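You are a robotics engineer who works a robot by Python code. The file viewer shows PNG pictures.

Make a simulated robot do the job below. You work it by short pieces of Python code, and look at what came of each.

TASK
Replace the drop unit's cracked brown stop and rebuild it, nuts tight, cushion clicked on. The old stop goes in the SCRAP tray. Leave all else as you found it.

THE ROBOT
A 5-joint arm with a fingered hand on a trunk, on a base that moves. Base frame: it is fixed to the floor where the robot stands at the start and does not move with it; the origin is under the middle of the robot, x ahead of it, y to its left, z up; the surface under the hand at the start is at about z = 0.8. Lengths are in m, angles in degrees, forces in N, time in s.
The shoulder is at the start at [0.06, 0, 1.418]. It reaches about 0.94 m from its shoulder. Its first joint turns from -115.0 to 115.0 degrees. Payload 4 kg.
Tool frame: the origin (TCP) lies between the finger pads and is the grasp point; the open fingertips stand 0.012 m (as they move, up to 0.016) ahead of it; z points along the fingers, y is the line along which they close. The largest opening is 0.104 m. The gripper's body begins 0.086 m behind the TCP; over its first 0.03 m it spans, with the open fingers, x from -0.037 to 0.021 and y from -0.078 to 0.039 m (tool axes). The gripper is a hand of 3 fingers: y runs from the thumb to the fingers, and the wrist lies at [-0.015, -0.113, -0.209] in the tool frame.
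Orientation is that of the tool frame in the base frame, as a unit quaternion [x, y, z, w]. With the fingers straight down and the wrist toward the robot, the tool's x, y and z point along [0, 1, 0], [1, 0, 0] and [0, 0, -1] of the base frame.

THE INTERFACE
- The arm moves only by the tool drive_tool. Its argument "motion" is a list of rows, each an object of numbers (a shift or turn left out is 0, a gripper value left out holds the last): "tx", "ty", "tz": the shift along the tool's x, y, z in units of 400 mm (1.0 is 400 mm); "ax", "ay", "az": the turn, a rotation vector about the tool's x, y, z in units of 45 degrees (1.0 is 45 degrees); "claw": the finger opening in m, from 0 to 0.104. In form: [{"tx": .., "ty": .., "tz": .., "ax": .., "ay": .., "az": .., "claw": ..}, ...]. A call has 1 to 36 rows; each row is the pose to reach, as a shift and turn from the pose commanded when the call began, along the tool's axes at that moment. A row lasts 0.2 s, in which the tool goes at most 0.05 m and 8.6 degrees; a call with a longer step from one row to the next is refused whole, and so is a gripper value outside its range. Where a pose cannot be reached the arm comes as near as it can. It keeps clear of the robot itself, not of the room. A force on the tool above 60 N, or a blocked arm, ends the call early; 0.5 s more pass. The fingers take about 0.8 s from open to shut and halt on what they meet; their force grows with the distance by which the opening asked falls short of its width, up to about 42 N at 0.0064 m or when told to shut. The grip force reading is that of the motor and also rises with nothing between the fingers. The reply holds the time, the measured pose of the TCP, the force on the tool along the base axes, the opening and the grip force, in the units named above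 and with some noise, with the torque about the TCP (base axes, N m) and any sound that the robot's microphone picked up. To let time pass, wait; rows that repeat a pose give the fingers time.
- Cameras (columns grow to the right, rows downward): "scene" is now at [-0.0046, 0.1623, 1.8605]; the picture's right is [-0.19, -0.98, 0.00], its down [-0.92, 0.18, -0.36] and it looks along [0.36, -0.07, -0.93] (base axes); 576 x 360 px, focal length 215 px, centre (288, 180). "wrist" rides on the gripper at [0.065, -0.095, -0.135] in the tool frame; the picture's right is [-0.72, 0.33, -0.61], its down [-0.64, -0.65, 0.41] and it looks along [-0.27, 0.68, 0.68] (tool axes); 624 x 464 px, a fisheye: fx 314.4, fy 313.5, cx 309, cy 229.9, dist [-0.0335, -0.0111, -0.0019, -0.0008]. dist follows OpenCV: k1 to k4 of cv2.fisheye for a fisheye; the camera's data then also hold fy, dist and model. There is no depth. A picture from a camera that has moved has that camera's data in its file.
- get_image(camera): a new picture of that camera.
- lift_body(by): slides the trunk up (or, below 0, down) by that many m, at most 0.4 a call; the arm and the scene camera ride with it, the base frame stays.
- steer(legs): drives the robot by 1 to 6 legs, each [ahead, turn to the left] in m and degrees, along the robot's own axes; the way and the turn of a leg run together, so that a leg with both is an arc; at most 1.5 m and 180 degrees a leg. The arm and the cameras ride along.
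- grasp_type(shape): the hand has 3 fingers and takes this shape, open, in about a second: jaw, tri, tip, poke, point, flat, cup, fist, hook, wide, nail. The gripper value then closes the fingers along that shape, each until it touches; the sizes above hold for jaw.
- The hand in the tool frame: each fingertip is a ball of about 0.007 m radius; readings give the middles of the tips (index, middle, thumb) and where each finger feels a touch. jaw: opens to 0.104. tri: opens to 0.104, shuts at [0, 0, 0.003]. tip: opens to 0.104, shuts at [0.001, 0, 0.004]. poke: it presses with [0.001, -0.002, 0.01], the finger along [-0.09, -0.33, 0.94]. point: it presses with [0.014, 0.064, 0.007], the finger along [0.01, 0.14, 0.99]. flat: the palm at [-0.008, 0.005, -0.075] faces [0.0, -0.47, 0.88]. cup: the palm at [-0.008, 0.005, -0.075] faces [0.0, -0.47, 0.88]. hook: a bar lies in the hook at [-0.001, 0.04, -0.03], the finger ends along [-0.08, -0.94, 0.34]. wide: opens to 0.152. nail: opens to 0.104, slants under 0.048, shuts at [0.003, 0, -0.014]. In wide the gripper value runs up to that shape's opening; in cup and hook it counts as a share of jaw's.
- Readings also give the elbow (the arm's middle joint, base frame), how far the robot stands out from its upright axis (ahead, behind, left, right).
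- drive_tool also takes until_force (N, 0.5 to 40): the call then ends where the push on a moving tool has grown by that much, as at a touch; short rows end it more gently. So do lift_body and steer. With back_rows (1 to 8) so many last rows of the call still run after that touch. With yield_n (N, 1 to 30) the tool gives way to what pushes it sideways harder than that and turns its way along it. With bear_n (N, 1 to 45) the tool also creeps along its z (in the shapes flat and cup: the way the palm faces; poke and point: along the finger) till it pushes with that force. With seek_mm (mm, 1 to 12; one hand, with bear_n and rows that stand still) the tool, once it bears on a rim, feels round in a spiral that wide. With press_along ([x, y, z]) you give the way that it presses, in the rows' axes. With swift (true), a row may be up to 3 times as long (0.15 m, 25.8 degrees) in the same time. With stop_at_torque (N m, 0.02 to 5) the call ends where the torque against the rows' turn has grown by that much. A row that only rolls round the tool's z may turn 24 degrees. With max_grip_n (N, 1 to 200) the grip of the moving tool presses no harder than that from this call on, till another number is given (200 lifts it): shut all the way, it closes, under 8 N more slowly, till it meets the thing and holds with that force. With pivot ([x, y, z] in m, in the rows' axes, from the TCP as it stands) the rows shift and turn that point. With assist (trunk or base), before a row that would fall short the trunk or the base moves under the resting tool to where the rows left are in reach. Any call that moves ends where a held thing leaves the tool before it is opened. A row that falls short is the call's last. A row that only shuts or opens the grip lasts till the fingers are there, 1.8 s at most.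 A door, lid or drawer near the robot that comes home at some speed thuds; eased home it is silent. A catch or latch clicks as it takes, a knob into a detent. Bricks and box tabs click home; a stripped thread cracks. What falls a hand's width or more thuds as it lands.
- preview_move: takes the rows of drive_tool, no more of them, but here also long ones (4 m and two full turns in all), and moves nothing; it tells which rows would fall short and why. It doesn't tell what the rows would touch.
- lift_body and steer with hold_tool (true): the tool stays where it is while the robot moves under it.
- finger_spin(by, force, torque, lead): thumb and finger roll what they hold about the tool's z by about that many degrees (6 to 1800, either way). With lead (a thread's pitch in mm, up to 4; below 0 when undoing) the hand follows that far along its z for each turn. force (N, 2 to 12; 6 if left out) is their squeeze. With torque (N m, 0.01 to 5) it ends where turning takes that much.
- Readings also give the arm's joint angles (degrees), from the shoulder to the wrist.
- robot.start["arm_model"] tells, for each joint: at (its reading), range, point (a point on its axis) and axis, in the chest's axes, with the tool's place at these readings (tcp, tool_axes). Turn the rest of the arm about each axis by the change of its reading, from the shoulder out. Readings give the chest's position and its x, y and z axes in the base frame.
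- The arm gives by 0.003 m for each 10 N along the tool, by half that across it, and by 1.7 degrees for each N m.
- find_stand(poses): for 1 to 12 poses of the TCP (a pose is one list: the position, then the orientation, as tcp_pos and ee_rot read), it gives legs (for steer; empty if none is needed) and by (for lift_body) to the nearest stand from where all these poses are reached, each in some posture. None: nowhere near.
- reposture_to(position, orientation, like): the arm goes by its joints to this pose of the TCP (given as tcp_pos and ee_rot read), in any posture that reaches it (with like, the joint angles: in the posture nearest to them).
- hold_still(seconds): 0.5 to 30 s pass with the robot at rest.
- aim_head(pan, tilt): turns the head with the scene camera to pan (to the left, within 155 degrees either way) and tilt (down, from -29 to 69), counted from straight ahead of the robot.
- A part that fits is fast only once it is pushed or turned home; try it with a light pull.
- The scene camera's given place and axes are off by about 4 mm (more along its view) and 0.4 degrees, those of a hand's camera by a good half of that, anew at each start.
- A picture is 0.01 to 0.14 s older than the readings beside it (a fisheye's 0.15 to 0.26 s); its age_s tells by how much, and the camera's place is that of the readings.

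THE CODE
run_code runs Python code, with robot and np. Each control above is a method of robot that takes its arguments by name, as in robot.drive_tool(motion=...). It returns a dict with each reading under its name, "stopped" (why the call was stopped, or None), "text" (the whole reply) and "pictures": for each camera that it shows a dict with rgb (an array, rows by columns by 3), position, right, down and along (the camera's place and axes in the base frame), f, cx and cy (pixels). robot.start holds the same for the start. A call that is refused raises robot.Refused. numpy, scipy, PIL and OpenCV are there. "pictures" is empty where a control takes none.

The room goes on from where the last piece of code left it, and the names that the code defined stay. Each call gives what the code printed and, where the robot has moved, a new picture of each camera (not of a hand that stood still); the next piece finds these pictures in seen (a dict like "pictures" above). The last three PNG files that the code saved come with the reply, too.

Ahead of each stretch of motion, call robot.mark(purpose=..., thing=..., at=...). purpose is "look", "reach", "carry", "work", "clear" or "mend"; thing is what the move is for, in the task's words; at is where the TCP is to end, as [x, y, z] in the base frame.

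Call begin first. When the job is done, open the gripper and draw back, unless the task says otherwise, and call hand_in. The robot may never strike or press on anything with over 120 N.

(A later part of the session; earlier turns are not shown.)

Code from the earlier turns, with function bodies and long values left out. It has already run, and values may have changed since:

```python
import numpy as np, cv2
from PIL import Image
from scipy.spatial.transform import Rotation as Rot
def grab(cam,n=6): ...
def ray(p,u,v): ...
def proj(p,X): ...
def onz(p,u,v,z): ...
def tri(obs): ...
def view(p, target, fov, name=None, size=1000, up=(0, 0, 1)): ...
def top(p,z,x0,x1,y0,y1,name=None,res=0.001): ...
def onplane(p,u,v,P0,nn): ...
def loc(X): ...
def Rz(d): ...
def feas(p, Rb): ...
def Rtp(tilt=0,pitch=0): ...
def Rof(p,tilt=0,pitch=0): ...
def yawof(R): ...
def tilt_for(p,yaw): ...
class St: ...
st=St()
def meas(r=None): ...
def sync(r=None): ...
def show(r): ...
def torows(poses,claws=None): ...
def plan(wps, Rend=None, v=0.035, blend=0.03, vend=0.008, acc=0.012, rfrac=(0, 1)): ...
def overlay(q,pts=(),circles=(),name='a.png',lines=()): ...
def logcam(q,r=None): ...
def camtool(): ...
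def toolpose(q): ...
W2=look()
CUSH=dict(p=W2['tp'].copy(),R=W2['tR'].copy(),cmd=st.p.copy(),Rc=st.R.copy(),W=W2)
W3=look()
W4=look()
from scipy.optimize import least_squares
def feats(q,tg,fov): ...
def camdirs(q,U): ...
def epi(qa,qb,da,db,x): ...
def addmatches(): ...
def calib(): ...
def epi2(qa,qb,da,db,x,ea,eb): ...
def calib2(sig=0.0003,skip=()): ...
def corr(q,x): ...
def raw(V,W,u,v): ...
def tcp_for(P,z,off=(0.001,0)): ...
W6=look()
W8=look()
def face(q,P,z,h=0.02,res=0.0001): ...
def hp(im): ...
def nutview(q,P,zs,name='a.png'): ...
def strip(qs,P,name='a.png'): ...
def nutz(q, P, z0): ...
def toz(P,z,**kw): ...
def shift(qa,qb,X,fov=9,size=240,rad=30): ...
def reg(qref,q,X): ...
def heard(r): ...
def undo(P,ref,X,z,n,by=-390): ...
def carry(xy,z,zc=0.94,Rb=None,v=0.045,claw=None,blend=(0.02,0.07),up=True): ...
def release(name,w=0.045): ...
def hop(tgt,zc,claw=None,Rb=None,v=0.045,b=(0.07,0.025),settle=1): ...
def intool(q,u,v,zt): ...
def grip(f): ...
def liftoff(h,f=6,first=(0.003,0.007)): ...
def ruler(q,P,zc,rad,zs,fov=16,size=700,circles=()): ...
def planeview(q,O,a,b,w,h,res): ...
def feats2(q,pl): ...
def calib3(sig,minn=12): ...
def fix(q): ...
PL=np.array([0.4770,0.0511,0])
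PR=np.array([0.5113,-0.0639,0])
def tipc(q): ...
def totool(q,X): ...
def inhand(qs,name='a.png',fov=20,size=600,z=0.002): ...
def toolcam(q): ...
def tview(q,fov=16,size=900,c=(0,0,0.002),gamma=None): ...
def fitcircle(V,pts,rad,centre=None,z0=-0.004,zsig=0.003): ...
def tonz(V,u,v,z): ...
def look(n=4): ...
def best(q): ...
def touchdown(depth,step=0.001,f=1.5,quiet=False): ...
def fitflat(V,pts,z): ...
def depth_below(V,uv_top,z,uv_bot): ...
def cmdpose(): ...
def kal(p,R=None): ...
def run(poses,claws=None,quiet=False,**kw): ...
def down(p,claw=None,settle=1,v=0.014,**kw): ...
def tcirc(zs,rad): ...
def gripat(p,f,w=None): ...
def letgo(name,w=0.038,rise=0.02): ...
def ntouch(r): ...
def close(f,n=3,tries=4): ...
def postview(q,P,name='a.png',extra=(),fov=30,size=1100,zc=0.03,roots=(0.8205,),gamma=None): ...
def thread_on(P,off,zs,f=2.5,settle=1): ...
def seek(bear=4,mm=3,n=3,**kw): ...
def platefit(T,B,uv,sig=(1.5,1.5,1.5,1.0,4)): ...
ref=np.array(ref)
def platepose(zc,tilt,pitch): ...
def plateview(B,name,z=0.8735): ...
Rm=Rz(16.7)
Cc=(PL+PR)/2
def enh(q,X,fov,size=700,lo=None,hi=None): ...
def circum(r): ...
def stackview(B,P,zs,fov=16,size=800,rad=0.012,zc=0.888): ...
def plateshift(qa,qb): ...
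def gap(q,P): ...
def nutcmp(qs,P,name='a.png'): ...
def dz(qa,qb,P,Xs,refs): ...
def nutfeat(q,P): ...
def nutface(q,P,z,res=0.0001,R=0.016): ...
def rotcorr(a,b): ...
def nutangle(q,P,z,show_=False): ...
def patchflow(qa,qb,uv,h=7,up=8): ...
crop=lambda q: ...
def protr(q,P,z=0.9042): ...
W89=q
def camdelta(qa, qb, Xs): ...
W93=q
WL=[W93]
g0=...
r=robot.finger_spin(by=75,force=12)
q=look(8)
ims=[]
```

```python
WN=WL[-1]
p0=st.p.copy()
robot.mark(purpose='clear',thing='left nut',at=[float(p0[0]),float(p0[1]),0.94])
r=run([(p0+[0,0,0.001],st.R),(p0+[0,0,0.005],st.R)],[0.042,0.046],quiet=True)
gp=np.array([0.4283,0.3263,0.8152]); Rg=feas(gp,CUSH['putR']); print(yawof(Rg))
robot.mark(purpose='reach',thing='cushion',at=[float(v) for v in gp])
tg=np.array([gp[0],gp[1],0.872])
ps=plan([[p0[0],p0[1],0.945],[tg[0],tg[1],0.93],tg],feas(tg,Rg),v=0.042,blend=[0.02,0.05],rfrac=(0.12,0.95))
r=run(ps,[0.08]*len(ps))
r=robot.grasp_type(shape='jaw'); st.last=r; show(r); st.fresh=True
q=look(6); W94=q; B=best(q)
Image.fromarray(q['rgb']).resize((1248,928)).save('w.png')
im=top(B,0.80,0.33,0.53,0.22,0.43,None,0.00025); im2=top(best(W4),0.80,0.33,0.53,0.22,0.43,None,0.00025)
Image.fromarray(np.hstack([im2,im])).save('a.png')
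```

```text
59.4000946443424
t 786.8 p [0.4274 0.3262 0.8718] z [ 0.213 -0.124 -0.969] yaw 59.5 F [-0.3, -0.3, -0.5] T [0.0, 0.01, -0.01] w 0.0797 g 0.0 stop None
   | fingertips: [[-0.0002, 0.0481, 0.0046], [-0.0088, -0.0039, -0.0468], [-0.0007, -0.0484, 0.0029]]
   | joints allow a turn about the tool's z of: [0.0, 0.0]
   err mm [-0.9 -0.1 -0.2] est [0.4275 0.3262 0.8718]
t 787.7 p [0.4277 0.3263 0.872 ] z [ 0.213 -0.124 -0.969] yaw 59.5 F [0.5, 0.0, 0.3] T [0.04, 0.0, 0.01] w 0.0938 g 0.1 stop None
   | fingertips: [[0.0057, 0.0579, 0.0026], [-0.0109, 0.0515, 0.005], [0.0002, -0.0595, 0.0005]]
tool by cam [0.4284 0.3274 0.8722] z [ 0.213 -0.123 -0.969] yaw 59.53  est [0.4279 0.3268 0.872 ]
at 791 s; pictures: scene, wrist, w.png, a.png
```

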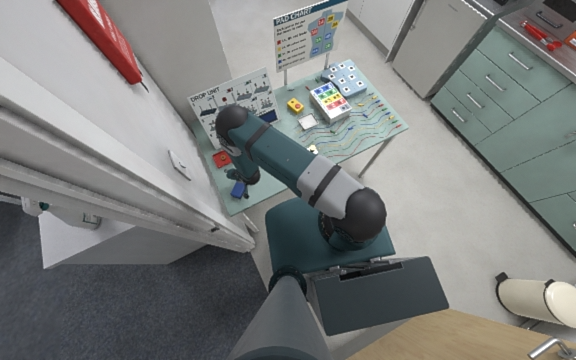

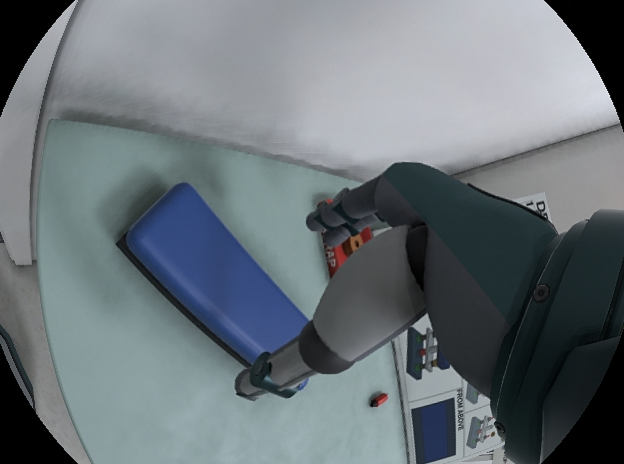

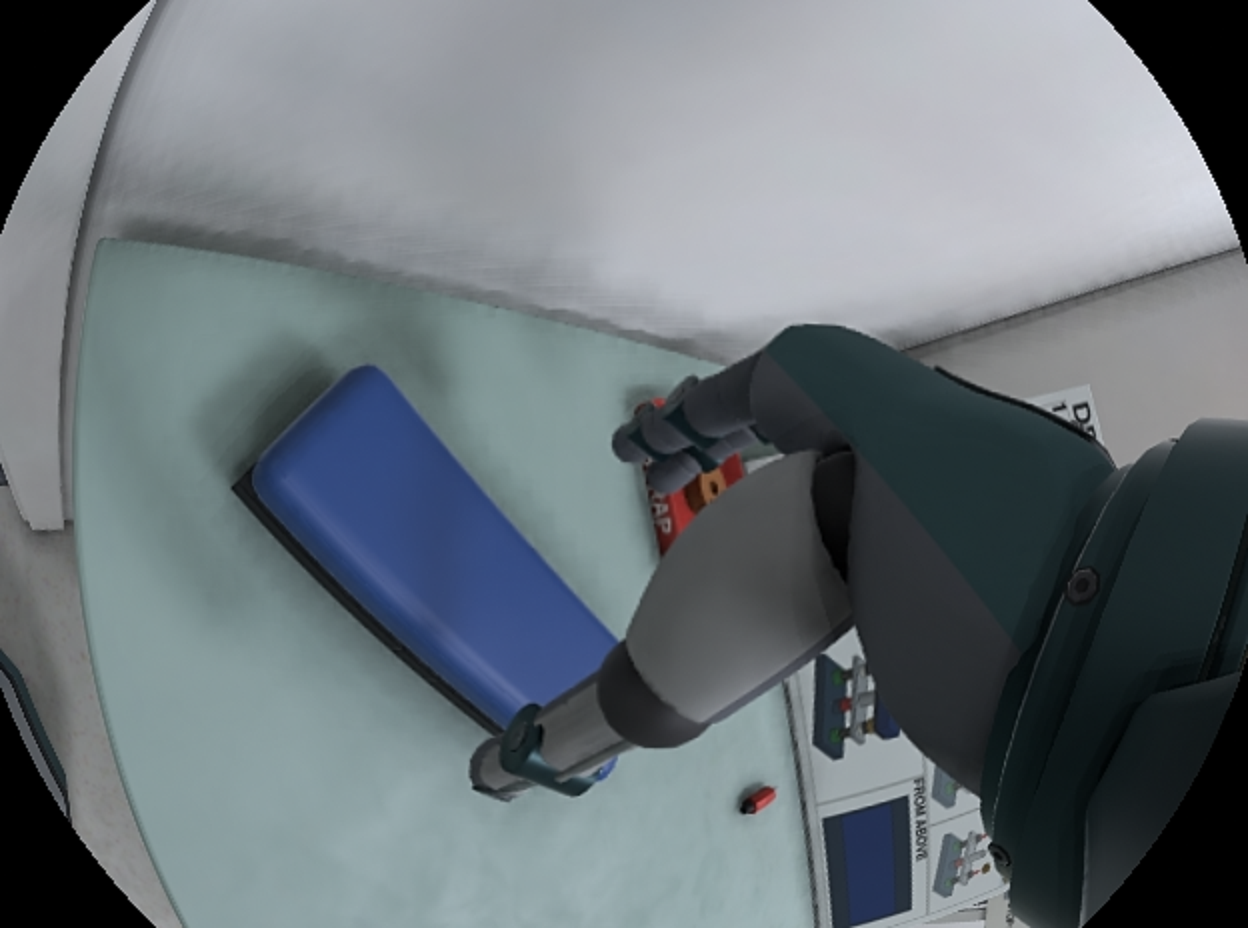

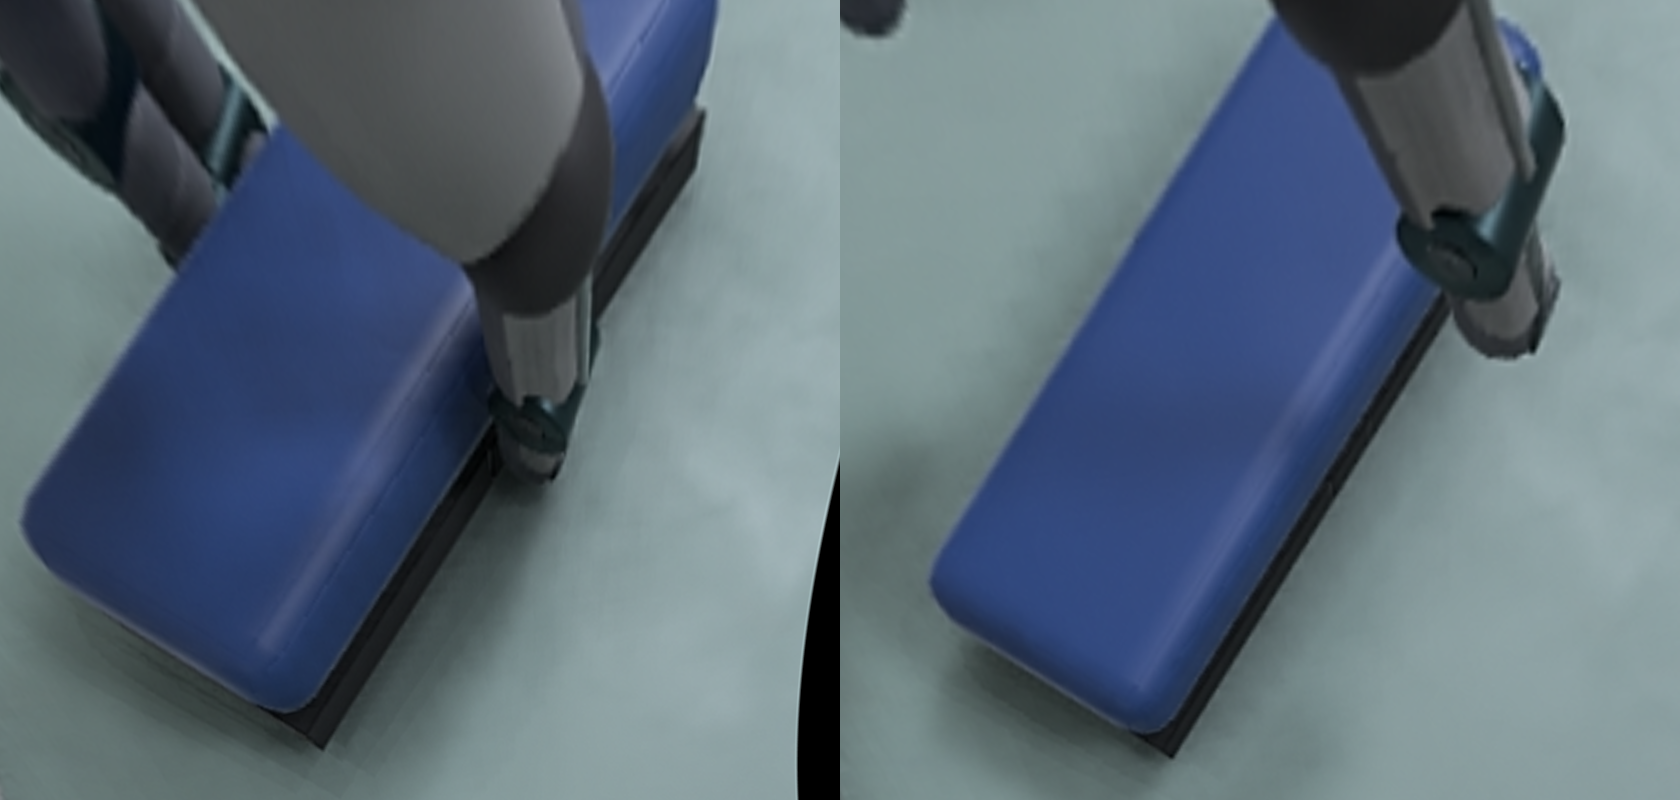

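```python
ps=plan([gp+[0,0,0.003]],feas(gp,Rg),v=0.02,vend=0.005,acc=0.006)
r=run(ps,[0.082]*len(ps),quiet=True)
r=run([(gp+[0,0,0.0015],feas(gp,Rg)),(gp,feas(gp,Rg)),(gp,feas(gp,Rg))],[0.074]*3,until_force=2.5)
r=close(30)
q=look(8); W95=q
Image.fromarray(np.hstack([W2['rgb'],q['rgb']])).resize((1872,696)).save('a.png')
```

```text
t 796.1 p [0.4274 0.3255 0.8162] z [ 0.213 -0.124 -0.969] yaw 59.5 F [-0.4, 1.0, 0.9] T [-0.01, -0.01, 0.02] w 0.0761 g 0.1 stop None
   | fingertips: [[0.006, 0.0438, 0.004], [-0.0114, 0.0427, 0.0038], [-0.0004, -0.044, 0.004]]
   | joints allow a turn about the tool's z of: [0.0, 0.0]
   err mm [-0.9 -0.8  1. ] est [0.4279 0.326  0.8156]
t 798.4 p [0.4274 0.3257 0.8164] z [ 0.213 -0.124 -0.969] yaw 59.4 F [0.0, 0.2, 0.3] T [0.06, -0.02, 0.0] w 0.0603 g 29.9 stop None
   | mean force: [-0.08, -0.07, -0.08]
   | fingertips: [[0.0063, 0.0253, 0.0038], [-0.0111, 0.0262, 0.0026], [-0.0006, -0.0406, 0.0044]]
   | touch: [[0.0061, 0.0212, 0.0042], [-0.0111, 0.0214, 0.0033], [-0.0002, -0.0374, 0.0041]]
   | joints allow a turn about the tool's z of: [0.0, 0.0]
tool by cam [0.4275 0.3272 0.8168] z [ 0.214 -0.122 -0.969] yaw 59.5  est [0.4278 0.3263 0.816 ]
at 798 s; pictures: scene, wrist, a.png
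```

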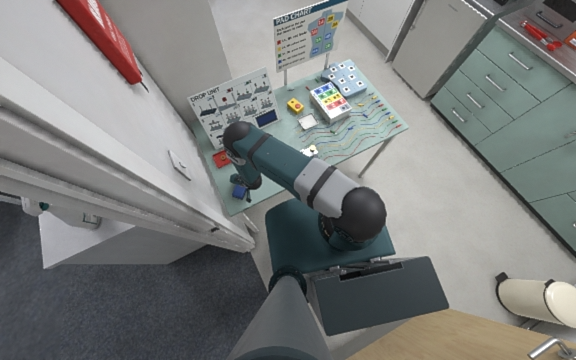

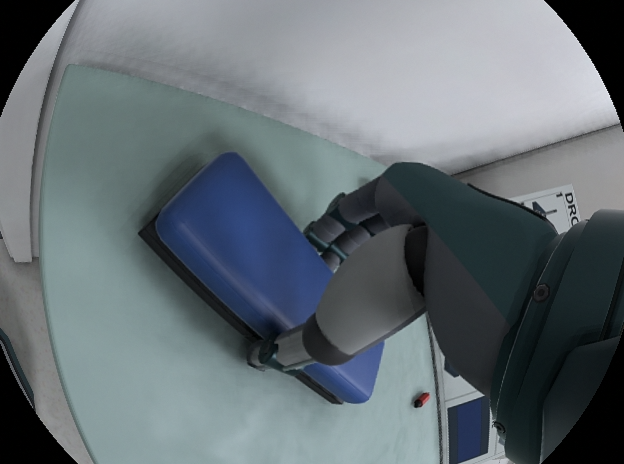

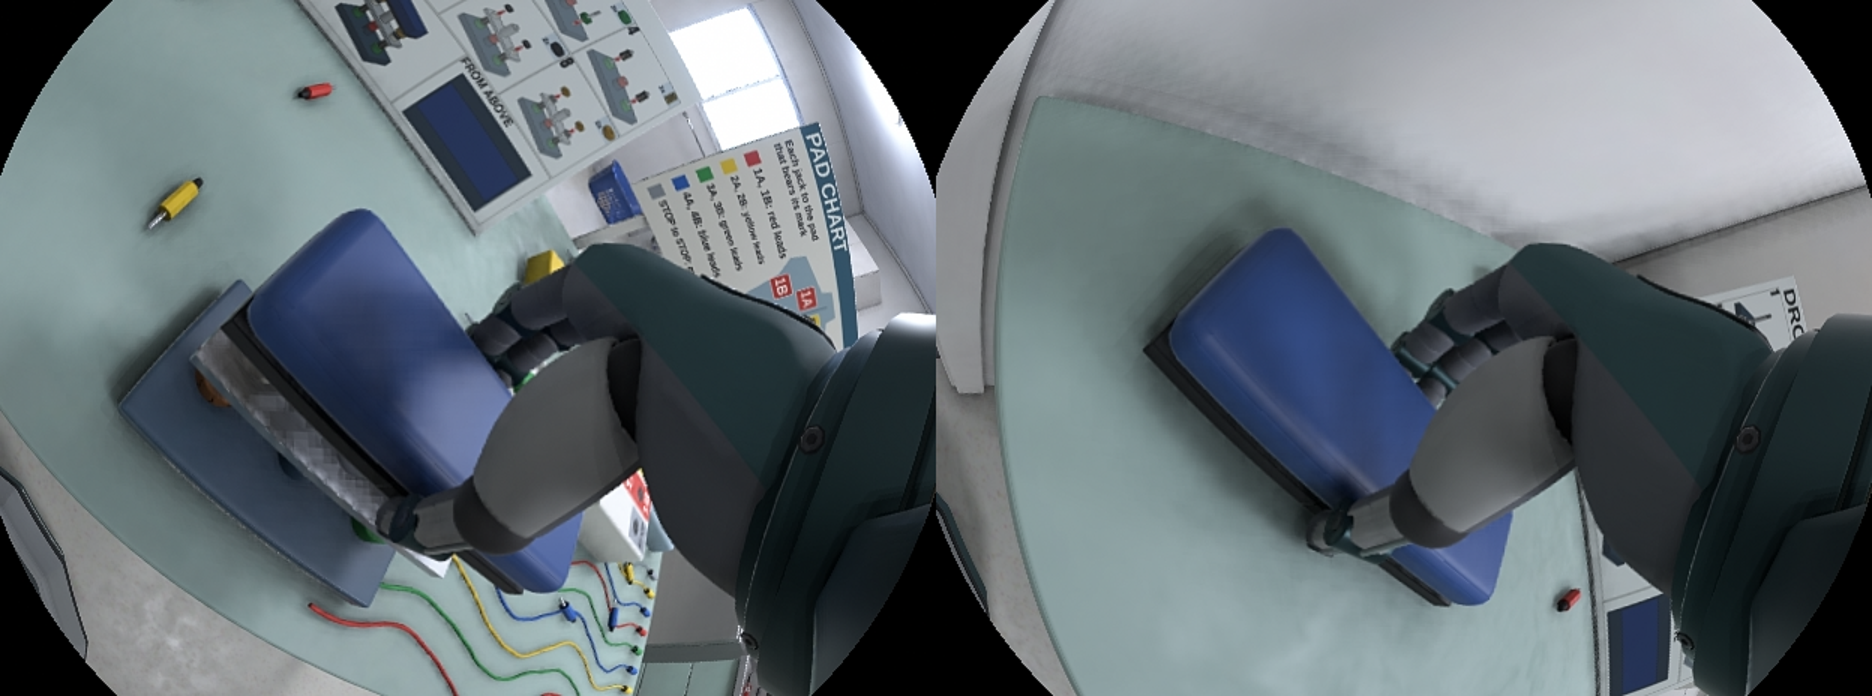

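```python
def crop(q,u,v,h=20,s=12,g=0.6):
    f=q['f32'] if 'f32' in q else q['rgb'].astype(np.float32)
    M=np.array([[1/s,0,u-h],[0,1/s,v-h]],np.float32); im=cv2.warpAffine(f,M,(2*h*s,2*h*s),flags=cv2.INTER_CUBIC|cv2.WARP_INVERSE_MAP)
    im=np.ascontiguousarray((255*np.clip(im/200,0,1)**g).astype(np.uint8))
    for k in range(0,2*h+1,5):
        cv2.line(im,(k*s,0),(k*s,8),(255,0,255),1); cv2.line(im,(0,k*s),(8,k*s),(255,0,255),1)
    cv2.putText(im,'%d,%d'%(u-h,v-h),(12,24),cv2.FONT_HERSHEY_SIMPLEX,0.6,(255,0,255),1)
    return im
Image.fromarray(np.vstack([np.hstack([crop(W2,155,215),crop(W2,345,388),crop(W2,240,150)]),np.hstack([crop(W95,147,230),crop(W95,340,395),crop(W95,230,162)])])).save('a.png')
```

```text
at 798 s; pictures: a.png
```

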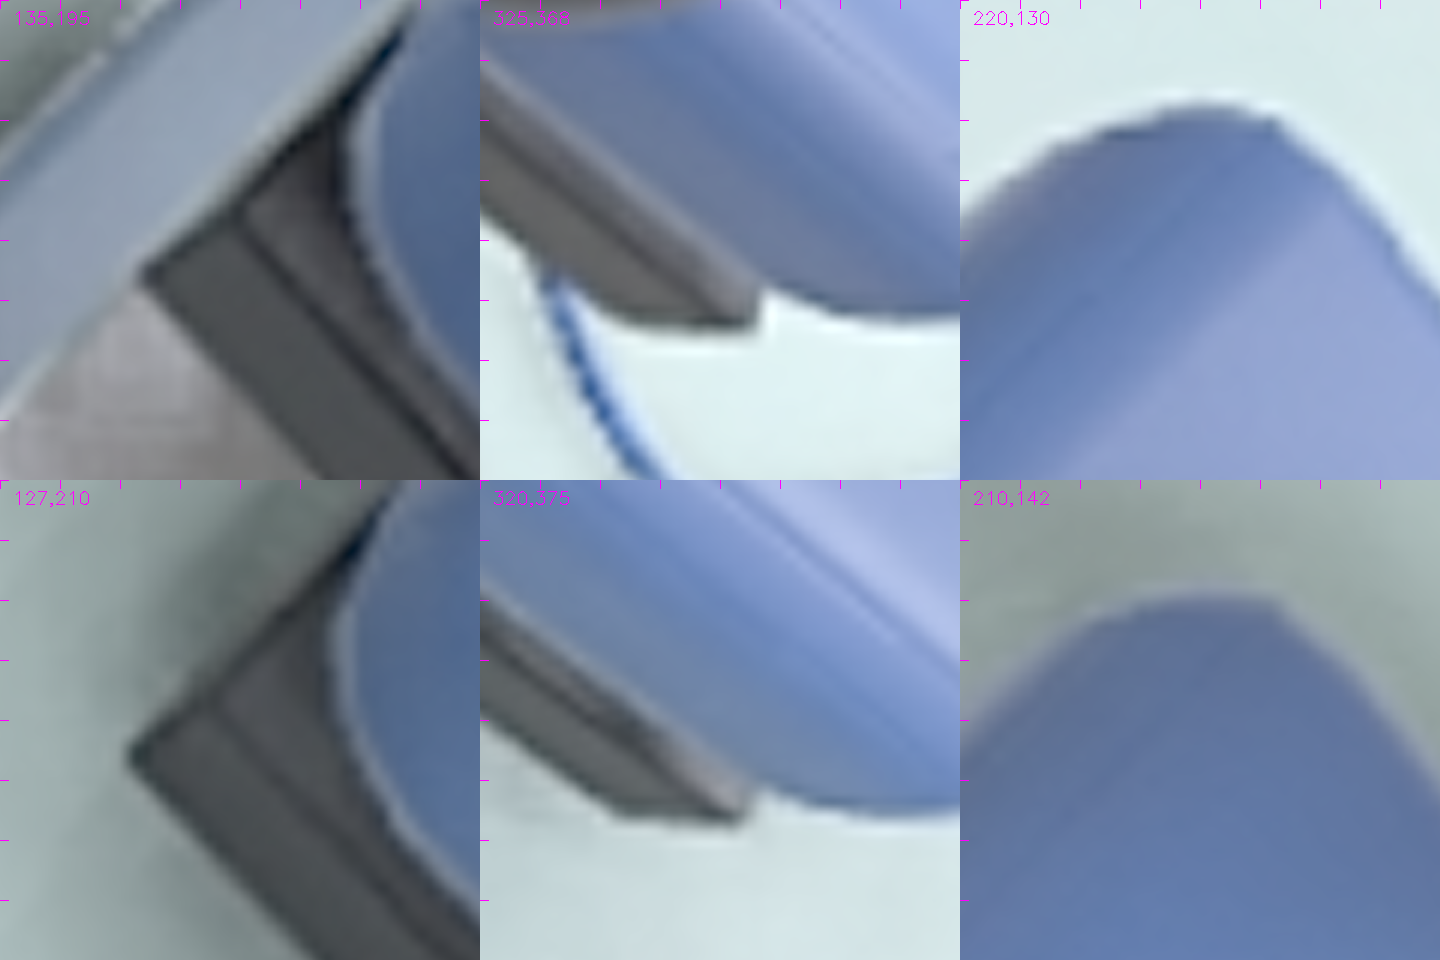

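```python
U2=np.array([(146.3,217.9),(154.3,211.7),(336.7,395.1),(348.1,395.5),(246.7,140.2)])
U95=np.array([(137.2,233.1),(144.25,227.5),(331.0,403.1),(341.8,403.75),(236.7,152.0)])
B2=best(W2); B95=best(W95)
for nm,Bq,U,z in (('table',B95,U95,0.800),('seated',B2,U2,0.913),('seated',B2,U2,0.911)):
    A=onz(Bq,*U[0],z); Bb=onz(Bq,*U[2],z); d=A-Bb; n_=np.array([d[1],-d[0],0])/np.linalg.norm(d)
    print(nm,z,np.round(A,4),np.round(Bb,4),'L',round(np.linalg.norm(d),4),'yaw',round(np.degrees(np.arctan2(n_[1],n_[0])),2),'centre(w=.058)',np.round((A+Bb)/2+0.029*n_,4))
    for h in (0.007,0.008,0.009): print('    top',h,np.round(onz(Bq,*U[1],z+h)-A,4)[:2],np.round(onz(Bq,*U[3],z+h)-Bb,4)[:2])
    for h in (0.024,0.028,0.032): 
        F_=onz(Bq,*U[4],z+h)-A; print('    far',h,round(F_@n_,4),round(F_@d/np.linalg.norm(d),4))
print(Cc, B2['tp'])
```

```text
table 0.8 [0.3373 0.3388 0.8   ] [0.4832 0.2518 0.8   ] L 0.1699 yaw 59.2 centre(w=.058) [0.4251 0.3202 0.8   ]
    top 0.007 [0.0007 0.0011] [ 0.0034 -0.0005]
    top 0.008 [0.0004 0.0007] [ 0.0019 -0.0002]
    top 0.009 [0.0001 0.0004] [0.0004 0.0002]
    far 0.024 0.06 -0.0044
    far 0.028 0.0557 -0.0039
    far 0.032 0.0513 -0.0033
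seated 0.913 [0.4421 0.0663 0.913 ] [ 0.4902 -0.0962  0.913 ] L 0.1694 yaw 16.51 centre(w=.058) [ 0.494  -0.0067  0.913 ]
    top 0.007 [0.0015 0.0003] [ 0.0027 -0.0031]
    top 0.008 [0.001  0.0002] [ 0.0018 -0.0018]
    top 0.009 [0.0004 0.0001] [ 0.0008 -0.0005]
    far 0.024 0.06 -0.0046
    far 0.028 0.0553 -0.0041
    far 0.032 0.0505 -0.0036
seated 0.911 [0.4431 0.0664 0.911 ] [ 0.492  -0.0985  0.911 ] L 0.172 yaw 16.51 centre(w=.058) [ 0.4953 -0.0078  0.911 ]
    top 0.007 [0.0016 0.0003] [ 0.0028 -0.0032]
    top 0.008 [0.001  0.0002] [ 0.0019 -0.002 ]
    top 0.009 [0.0005 0.0001] [ 0.001  -0.0007]
    far 0.024 0.0614 -0.0047
    far 0.028 0.0566 -0.0042
    far 0.032 0.0519 -0.0037
[ 0.49415 -0.0064   0.     ] [ 0.49534533 -0.00680057  0.92432022]
at 798 s; pictures: none, as the robot has not moved
```

```python
FIX=[np.array([0.5144,0.0914,0.8205]),Cc+Rm@[-0.045,0.09,0]+[0,0,0.82],np.array([0.4744,-0.1064,0.8205]),np.array([0.506,0.153,0.805]),np.array([0.655,0.22,0.805]),PR+[0,0,0.906]]
A=best(W8); Bq=best(WN)
for k,X in (('base FL',FIX[0]),('base NL',FIX[1]),('base NR',FIX[2]),('nut R',FIX[5]),('plate FL',ref[0]),('plate NL',ref[1]),('plate NR',ref[2])):
    s,cc=shift(A,Bq,X,fov=8,rad=40); d=(X-Bq['position']); d/=np.linalg.norm(d); h=s-d*s[2]/d[2]; print('%-9s'%k,np.round(h[:2]*1000,1),round(float(cc),2))
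CM=np.array([(-0.029,0.085,0),(-0.029,0.085,0.0098),(-0.029,-0.085,0),(-0.029,-0.085,0.0098),(0.0288,0.0808,0.026)])
ctool=totool(B95,np.array([0.4251,0.3202,0.800])); Rct=B95['tR'].T@Rz(59.2); print('cushion in tool',np.round(ctool*1000,1),' at first',np.round(totool(B2,np.array([0.494,-0.0067,0.913]))*1000,1))
CT=np.array([0.4941,-0.0066,0.913])
def cush_pose(z,ctool,Rct,CT=CT,yaw=16.6):
    Rw=Rz(yaw)@Rct.T; p=np.array([CT[0],CT[1],z])-Rw@ctool
    for i in range(3):
        Rf=feas(p,Rw); p=np.array([CT[0],CT[1],z])-Rf@ctool
    return p,Rf,yawof(Rf)-yawof(Rw)
print(cush_pose(0.913,ctool,Rct), np.round(Rot.from_matrix(B95['tR'].T@st.R).as_rotvec(degrees=True),2))
```

```text
base FL   [0.4 0.3] 0.97
base NL   [0.7 0.5] 0.9
base NR   [0.3 0.7] 0.93
nut R     [0.2 0.8] 0.51
plate FL  [0.1 0.1] 0.92
plate NL  [0.1 0.1] 0.69
plate NR  [2.  0.7] 0.67
cushion in tool [ 3.2 -6.7 15.7]  at first [ 3.3 -1.2 10.9]
(array([ 0.50019118, -0.00385393,  0.92897144]), array([[-0.28994389,  0.95394022,  0.07701042],
       [ 0.92491371,  0.29997625, -0.23355701],
       [-0.24590072,  0.00350957, -0.96928867]]), np.float64(0.5571915706869426)) [0.22 0.14 0.05]
at 798 s; pictures: none, as the robot has not moved
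```

```python
Rct=st.R.T@Rz(59.2)   # in the commanded tool frame, so that the cushion stays level
tg,Rt,e=cush_pose(0.9235,ctool,Rct); print(tg,e)
robot.mark(purpose='carry',thing='cushion',at=[float(v) for v in cush_pose(0.913,ctool,Rct)[0]])
p0=st.p.copy()
ps=plan([[p0[0],p0[1],0.965],[tg[0],tg[1],0.965],tg],Rt,v=0.035,blend=[0.09,0.02],vend=0.005,acc=0.008); ps+=[ps[-1]]*2
r=run(ps)
q=look(8); W96=q
Image.fromarray(np.hstack([W2['rgb'],q['rgb']])).resize((1872,696)).save('b.png')
Image.fromarray(np.hstack([crop(q,147,230),crop(q,340,395),crop(q,230,162)])).save('a.png')
```

```text
[ 0.50026173 -0.00388693  0.93945001] 0.5494950457110974
t 802.8 p [ 0.5008 -0.0051  0.9396] z [ 0.076 -0.236 -0.969] yaw 17.3 F [0.2, 0.2, -1.1] T [-0.03, -0.02, 0.02] w 0.0554 g 30.3 stop None
   | mean force: [-0.31, -0.02, -1.53]
   | fingertips: [[0.0063, 0.0253, 0.0038], [-0.0114, 0.0248, 0.0023], [0.0015, -0.0419, 0.0046]]
   | touch: [[0.0057, 0.0211, 0.0031], [-0.0112, 0.0209, 0.003], [0.0012, -0.0371, 0.0034]]
   | joints allow a turn about the tool's z of: [0.0, 0.0]
   err mm [ 0.5 -1.2  0.1] est [ 0.5007 -0.005   0.9396]
tool by cam [ 0.5011 -0.0064  0.9414] z [ 0.074 -0.235 -0.969] yaw 17.3  est [ 0.5009 -0.0056  0.9404]
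at 803 s; pictures: scene, wrist, b.png, a.png
```

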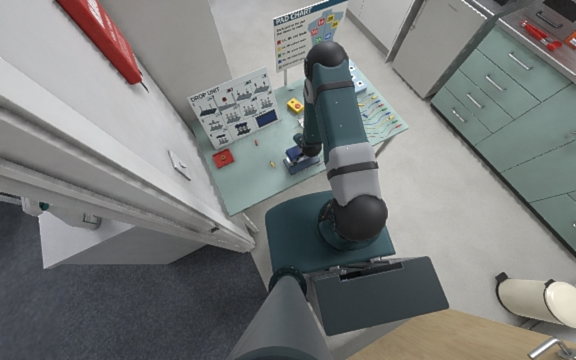

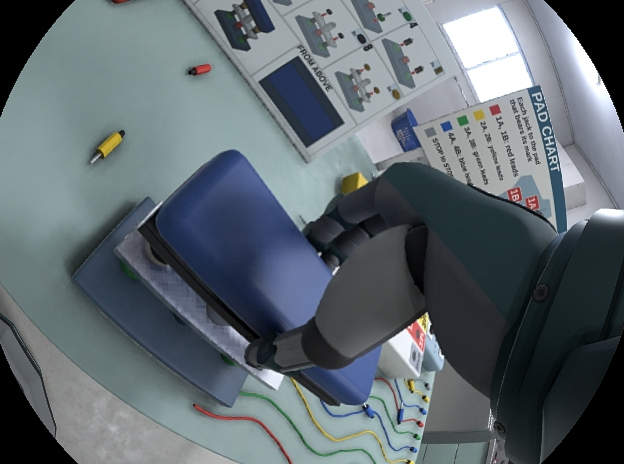

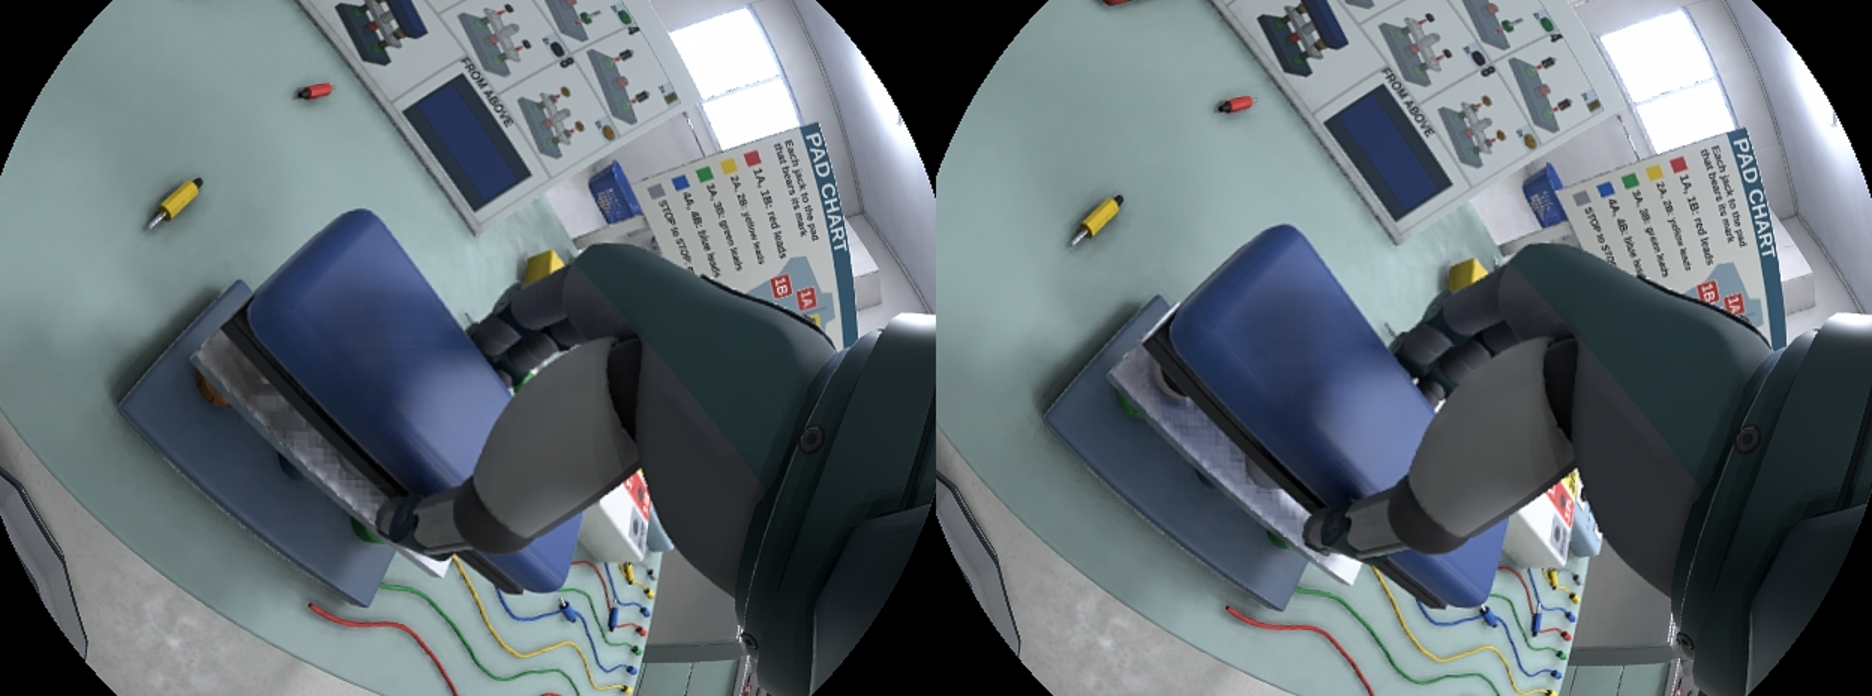

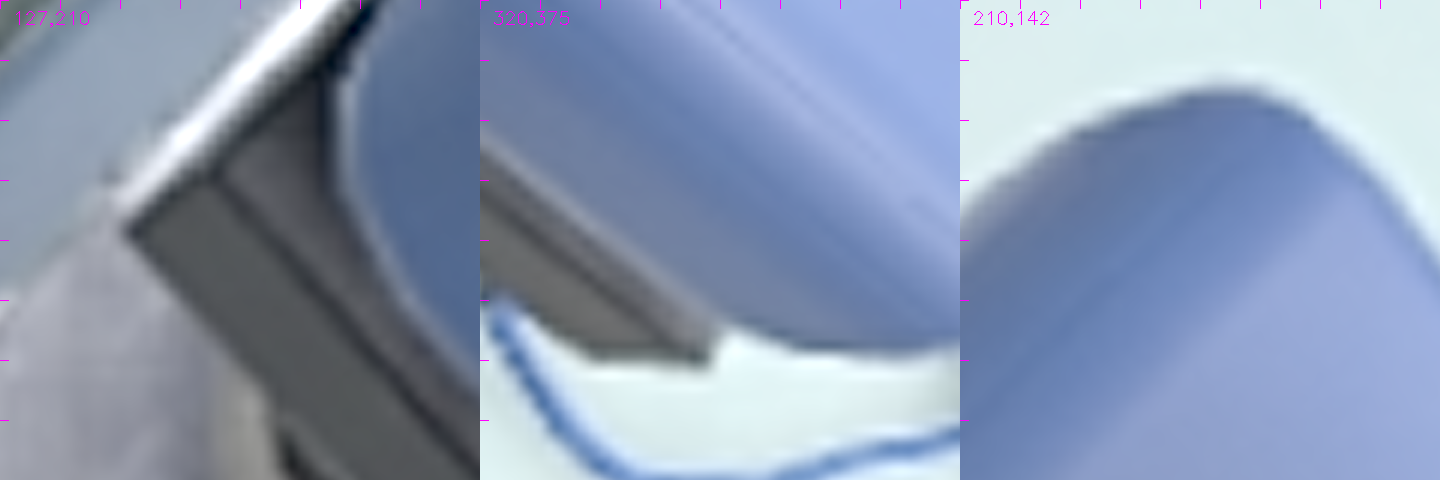

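```python
U96=np.array([(137.0,229.3),(144.7,224.0),(329.0,404.8),(339.0,405.4),(237.5,150.3)])
def fitcush(q,U,y0,bias=0):
    Tq=toolcam(q)
    def res(x):
        R=Rct@Rot.from_rotvec(x[3:]).as_matrix(); W=CM@R.T+x[:3]
        e=(proj(Tq,W)-U-bias)/np.array([0.35,0.45,0.45,0.35,0.8])[:,None]
        return np.r_[e.ravel(),(x[1]-y0)/0.0005,x[4]/0.02]
    s=least_squares(res,[*ctool,0,0,0],x_scale=[1e-3]*3+[0.01]*3); R=Rct@Rot.from_rotvec(s.x[3:]).as_matrix()
    print('in tool',np.round(s.x[:3]*1000,1),'turn',np.round(np.degrees(s.x[3:]),2),'res',np.round(s.fun,1)); return s.x[:3],R
c95,R95=fitcush(W95,U95,-0.0067); c2,R2=fitcush(W2,U2,-0.0008); c96,R96=fitcush(W96,U96,-0.0075)
seat=B2['tp']+B2['tR']@c2; Rseat=B2['tR']@R2; print('seat',np.round(seat,4),np.round(Rot.from_matrix(Rseat).as_euler('ZYX',degrees=True),2))
FX2=[np.array([0.5144,0.0914,0.8205]),Cc+Rm@[-0.045,0.09,0]+[0,0,0.82],np.array([0.4744,-0.1064,0.8205]),ref[1],ref[2],np.array([0.506,0.153,0.805]),np.array([0.655,0.22,0.805])]
for uv in ((208,404),(318,155),(362,172),(378,405)):
    FX2.append(onz(B2,*uv,0.801 if uv[1]!=172 else 0.84))
tp,tR=camdelta(W2,W96,FX2)
for nm,(p_,R_) in (('registered',(tp,tR)),('readings',(best(W96)['tp'],best(W96)['tR']))):
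    cw=p_+R_@c96; print(nm,'cushion - seat mm',np.round((cw-seat)*1000,1),'turn (about n,u,z)',np.round(Rot.from_matrix(Rseat.T@R_@R96).as_rotvec(degrees=True),2))
```

```text
in tool [ 3.2 -6.5 15.8] turn [ 0.22  0.11 -0.06] res [-0.4 -0.4  0.4  0.5 -0.8 -0.5  0.7  0.5 -0.1  0.   0.3  0.1]
in tool [ 4.1 -0.3 11. ] turn [ 0.54  0.4  -0.11] res [-0.4  0.1  0.5  0.2 -0.4 -0.3  0.2  0.7 -0.2 -0.7  0.9  0.3]
in tool [ 4.1 -7.1 15.7] turn [ 0.8   0.53 -0.97] res [-0.2  0.1 -0.2 -0.2 -2.  -0.7  1.6  0.6  0.6  0.5  0.7  0.5]
seat [ 0.4946 -0.0057  0.9127] [16.76  0.55  0.44]
n 7 rms 0.94 turn [0.08 0.06 0.  ] tool [ 0.5003 -0.0068  0.9409]
registered cushion - seat mm [-1.2 -3.1 12.1] turn (about n,u,z) [ 0.29 -0.01 -0.62]
readings cushion - seat mm [-0.5 -2.  11.6] turn (about n,u,z) [ 0.19 -0.04 -0.62]
at 803 s; pictures: none, as the robot has not moved
```

```python
p0=st.p.copy(); d=np.array([0.0010,0.0031,-0.004])
ps=[p0+d*[0.6,0.6,0.3],p0+d*[1,1,0.7],p0+d,p0+d,p0+d]
r=run([(p,feas(p,st.R)) for p in ps],until_force=4)
q=look(8); W97=q
def cushcheck(q,c=None,R=None):
    tp,tR=camdelta(W2,q,FX2); c=c96 if c is None else c; R=R96 if R is None else R
    print('corner flow px',[patchflow(W96,q,uv)[0].tolist() for uv in (U96[1],U96[3],U96[4])])
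    for nm,(p_,R_) in (('registered',(tp,tR)),('readings',(best(q)['tp'],best(q)['tR']))):
        cw=p_+R_@c; print(nm,'cushion - seat mm',np.round((cw-seat)*1000,1),'turn (about n,u,z)',np.round(Rot.from_matrix(Rseat.T@R_@R).as_rotvec(degrees=True),2))
cushcheck(q)
```

```text
t 804.0 p [ 0.5028 -0.0044  0.9343] z [ 0.075 -0.233 -0.97 ] yaw 17.3 F [0.6, 0.2, -0.5] T [-0.02, -0.02, -0.03] w 0.0554 g 30.1 stop None
   | mean force: [0.0, -0.27, -1.39]
   | fingertips: [[0.0063, 0.0253, 0.0038], [-0.0114, 0.0248, 0.0023], [0.0015, -0.0419, 0.0046]]
   | touch: [[0.006, 0.0208, 0.0044], [-0.0107, 0.0211, 0.003], [0.0013, -0.0369, 0.0044]]
   | joints allow a turn about the tool's z of: [0.0, 0.0]
   err mm [ 0.9 -1.9 -2.1] est [ 0.5023 -0.0033  0.9355]
tool by cam [ 0.5028 -0.0036  0.9353] z [ 0.074 -0.233 -0.97 ] yaw 17.39  est [ 0.5025 -0.0034  0.9354]
n 6 rms 0.82 turn [ 0.11 -0.11  0.05] tool [ 0.5011 -0.0043  0.9362]
corner flow px [[-0.1599999964237213, 0.7099999785423279], [0.3400000035762787, -0.2199999988079071], [-0.3199999928474426, 0.20999999344348907]]
registered cushion - seat mm [-0.4 -0.6  7.3] turn (about n,u,z) [ 0.4  -0.2  -0.49]
readings cushion - seat mm [1.  0.3 6.6] turn (about n,u,z) [ 0.33 -0.06 -0.54]
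at 804 s; pictures: scene, wrist
```

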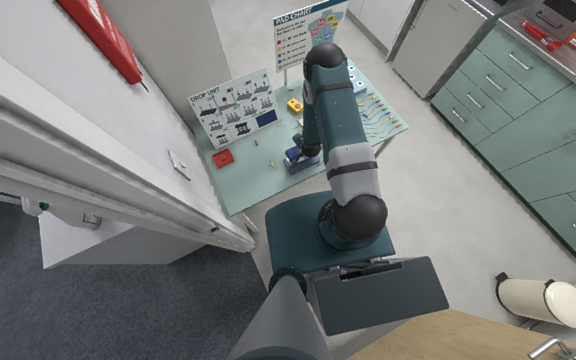

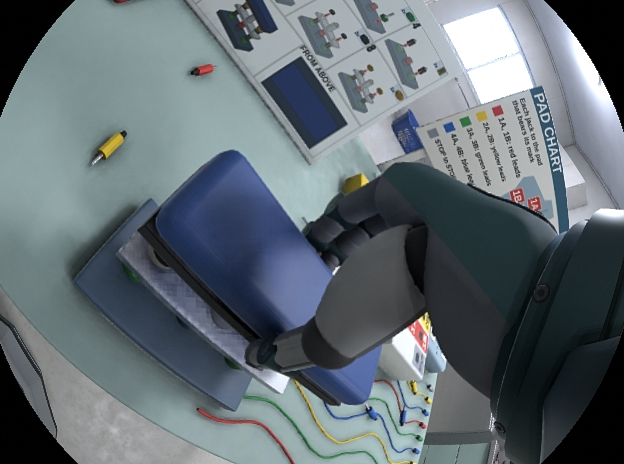

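```python
p0=st.p.copy()
robot.mark(purpose='work',thing='cushion',at=[float(v) for v in p0-[0,0,0.0075]])
ps=[p0+[0,0.0002,-z] for z in np.arange(0.001,0.0101,0.001)]
r=run([(p,feas(p,st.R)) for p in ps+[ps[-1]]],until_force=7)
q=look(8); W98=q; cushcheck(q)
```

```text
t 806.3 p [ 0.5015 -0.0022  0.9275] z [ 0.081 -0.232 -0.969] yaw 17.4 F [-2.4, -6.6, -1.4] T [0.12, -0.34, 0.03] w 0.056 g 30.1 stop stopped in row 9: the force on the tool changed by as much as was asked; the commanded pose now lies on the row's line, as far along as the tool got
   | fingertips: [[0.0051, 0.0235, 0.0041], [-0.0114, 0.0248, 0.0023], [-0.0003, -0.0422, 0.004]]
   | touch: [[0.006, 0.0199, 0.0035], [-0.0109, 0.0205, 0.0032], [-0.0008, -0.0383, 0.0049]]
   | joints allow a turn about the tool's z of: [0.0, 0.0]
   | heard: snap
   | stopped in row 9: the force on the tool changed by as much as was asked; the commanded pose now lies on the row's line, as far along as the tool got
   err mm [-1.   1.   2.1] est [ 0.5025 -0.0032  0.9275]
tool by cam [ 0.5024 -0.0022  0.9283] z [ 0.081 -0.228 -0.97 ] yaw 17.49  est [ 0.5024 -0.0029  0.9282]
n 8 rms 0.65 turn [-0.06  0.02 -0.07] tool [ 0.5006 -0.0043  0.9284]
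corner flow px [[1.88, 3.0], [3.0, -0.12], [-2.5, 3.0]]
registered cushion - seat mm [-0.8 -0.6 -0.5] turn (about n,u,z) [ 0.41 -0.48 -0.49]
readings cushion - seat mm [ 1.1  0.9 -0.7] turn (about n,u,z) [ 0.46 -0.52 -0.43]
at 806 s; pictures: scene, wrist
```

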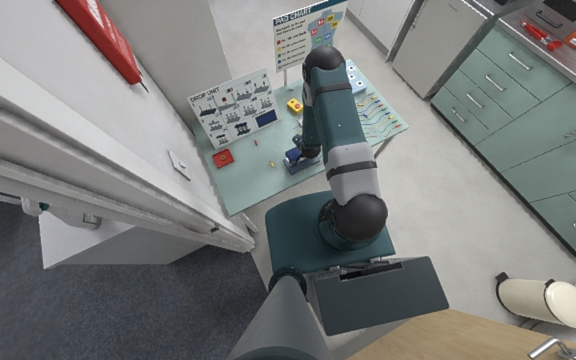

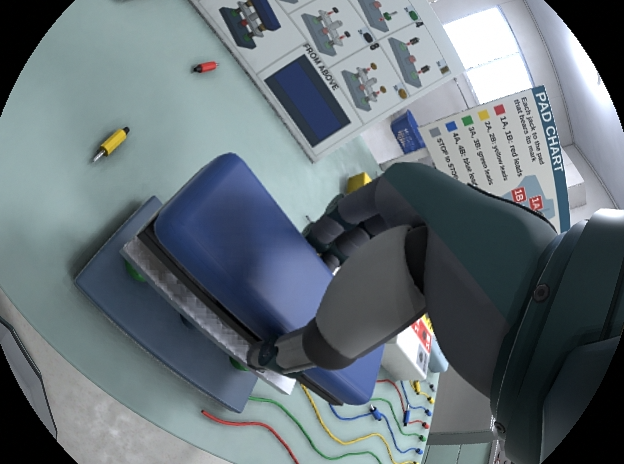

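```python
p0=st.p.copy()+np.array([-0.0004,-0.0012,0])
ps=[p0+[0,0,-z] for z in (0.0003,0.0012,0.0022,0.0032,0.0042,0.0052)]
r=run([(p,feas(p,st.R)) for p in ps+[ps[-1]]],until_force=12)
qp=look(6)
p1=st.p.copy()
ps=[np.array([p1[0],p1[1],z]) for z in np.arange(p1[2]+0.0008,p0[2]+0.0001,0.0012)]+[p0]
r=run([(p,feas(p,st.R)) for p in ps+[p0]])
ps=[p0+[0,0,z] for z in (0.0007,0.0014,0.0021,0.0028,0.0035,0.0042)]
r=run([(p,feas(p,st.R)) for p in ps+[ps[-1]]],until_force=5)
q=look(8); W99=q
ims=[]
for Q in (W2,qp,W99):
    Q=best(Q); V=view(Q,np.array([0.455,0.045,0.89]),34,size=620); ims.append(overlay(V,lines=[[seat+Rseat@CM[0],seat+Rseat@CM[2]],[seat+Rseat@CM[0],seat+Rseat@CM[1]]],name='tmp.bmp'))
Image.fromarray(np.hstack(ims)).save('a.png')
```

```text
t 808.3 p [ 0.5016 -0.0026  0.9273] z [ 0.084 -0.23  -0.97 ] yaw 17.3 F [-0.4, -4.6, 3.0] T [0.06, -0.1, -0.01] w 0.0563 g 29.8 stop stopped in row 7: the force on the tool changed by as much as was asked; the commanded pose now lies on the row's line, as far along as the tool got
   | fingertips: [[0.0051, 0.0235, 0.0041], [-0.0102, 0.0251, 0.0021], [-0.0006, -0.0423, 0.0041]]
   | touch: [[0.0062, 0.0195, 0.005], [-0.0107, 0.0197, 0.0019], [-0.0003, -0.0377, 0.0033]]
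   | joints allow a turn about the tool's z of: [0.0, 0.0]
   | stopped in row 7: the force on the tool changed by as much as was asked; the commanded pose now lies on the row's line, as far along as the tool got
   err mm [-0.4  1.5  4.3] est [ 0.5024 -0.0031  0.9273]
tool by cam [ 0.5016 -0.0028  0.9273] z [ 0.086 -0.23  -0.969] yaw 17.23  est [ 0.5021 -0.0029  0.9273]
t 808.9 p [ 0.5016 -0.0025  0.9274] z [ 0.084 -0.23  -0.97 ] yaw 17.3 F [0.1, -5.2, 1.2] T [0.05, -0.1, 0.05] w 0.0563 g 29.9 stop None
   | fingertips: [[0.0051, 0.0235, 0.0041], [-0.0102, 0.0251, 0.0021], [-0.0006, -0.0423, 0.0041]]
   | touch: [[0.0056, 0.0207, 0.0036], [-0.0113, 0.02, 0.0021], [-0.0004, -0.0383, 0.0039]]
   | joints allow a turn about the tool's z of: [0.0, 0.0]
   err mm [-0.4  1.6 -0.8] est [ 0.502  -0.0041  0.9282]
t 810.1 p [ 0.5016 -0.0026  0.9275] z [ 0.085 -0.23  -0.97 ] yaw 17.4 F [0.3, -5.7, 0.7] T [-0.01, -0.1, 0.13] w 0.0563 g 30.4 stop stopped in row 3: the force on the tool changed by as much as was asked; the commanded pose now lies on the row's line, as far along as the tool got
   | fingertips: [[0.0051, 0.0235, 0.0041], [-0.0102, 0.0251, 0.0021], [-0.0006, -0.0423, 0.0041]]
   | touch: [[0.0058, 0.0199, 0.0036], [-0.0097, 0.02, 0.002], [0.0002, -0.0382, 0.0039]]
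   | joints allow a turn about the tool's z of: [0.0, 0.0]
   | stopped in row 3: the force on the tool changed by as much as was asked; the commanded pose now lies on the row's line, as far along as the tool got
   err mm [-0.4  1.5 -4.9] est [ 0.502  -0.0041  0.9275]
tool by cam [ 0.5016 -0.0028  0.9274] z [ 0.086 -0.23  -0.969] yaw 17.3  est [ 0.5019 -0.0034  0.9274]
at 810 s; pictures: scene, wrist, a.png
```

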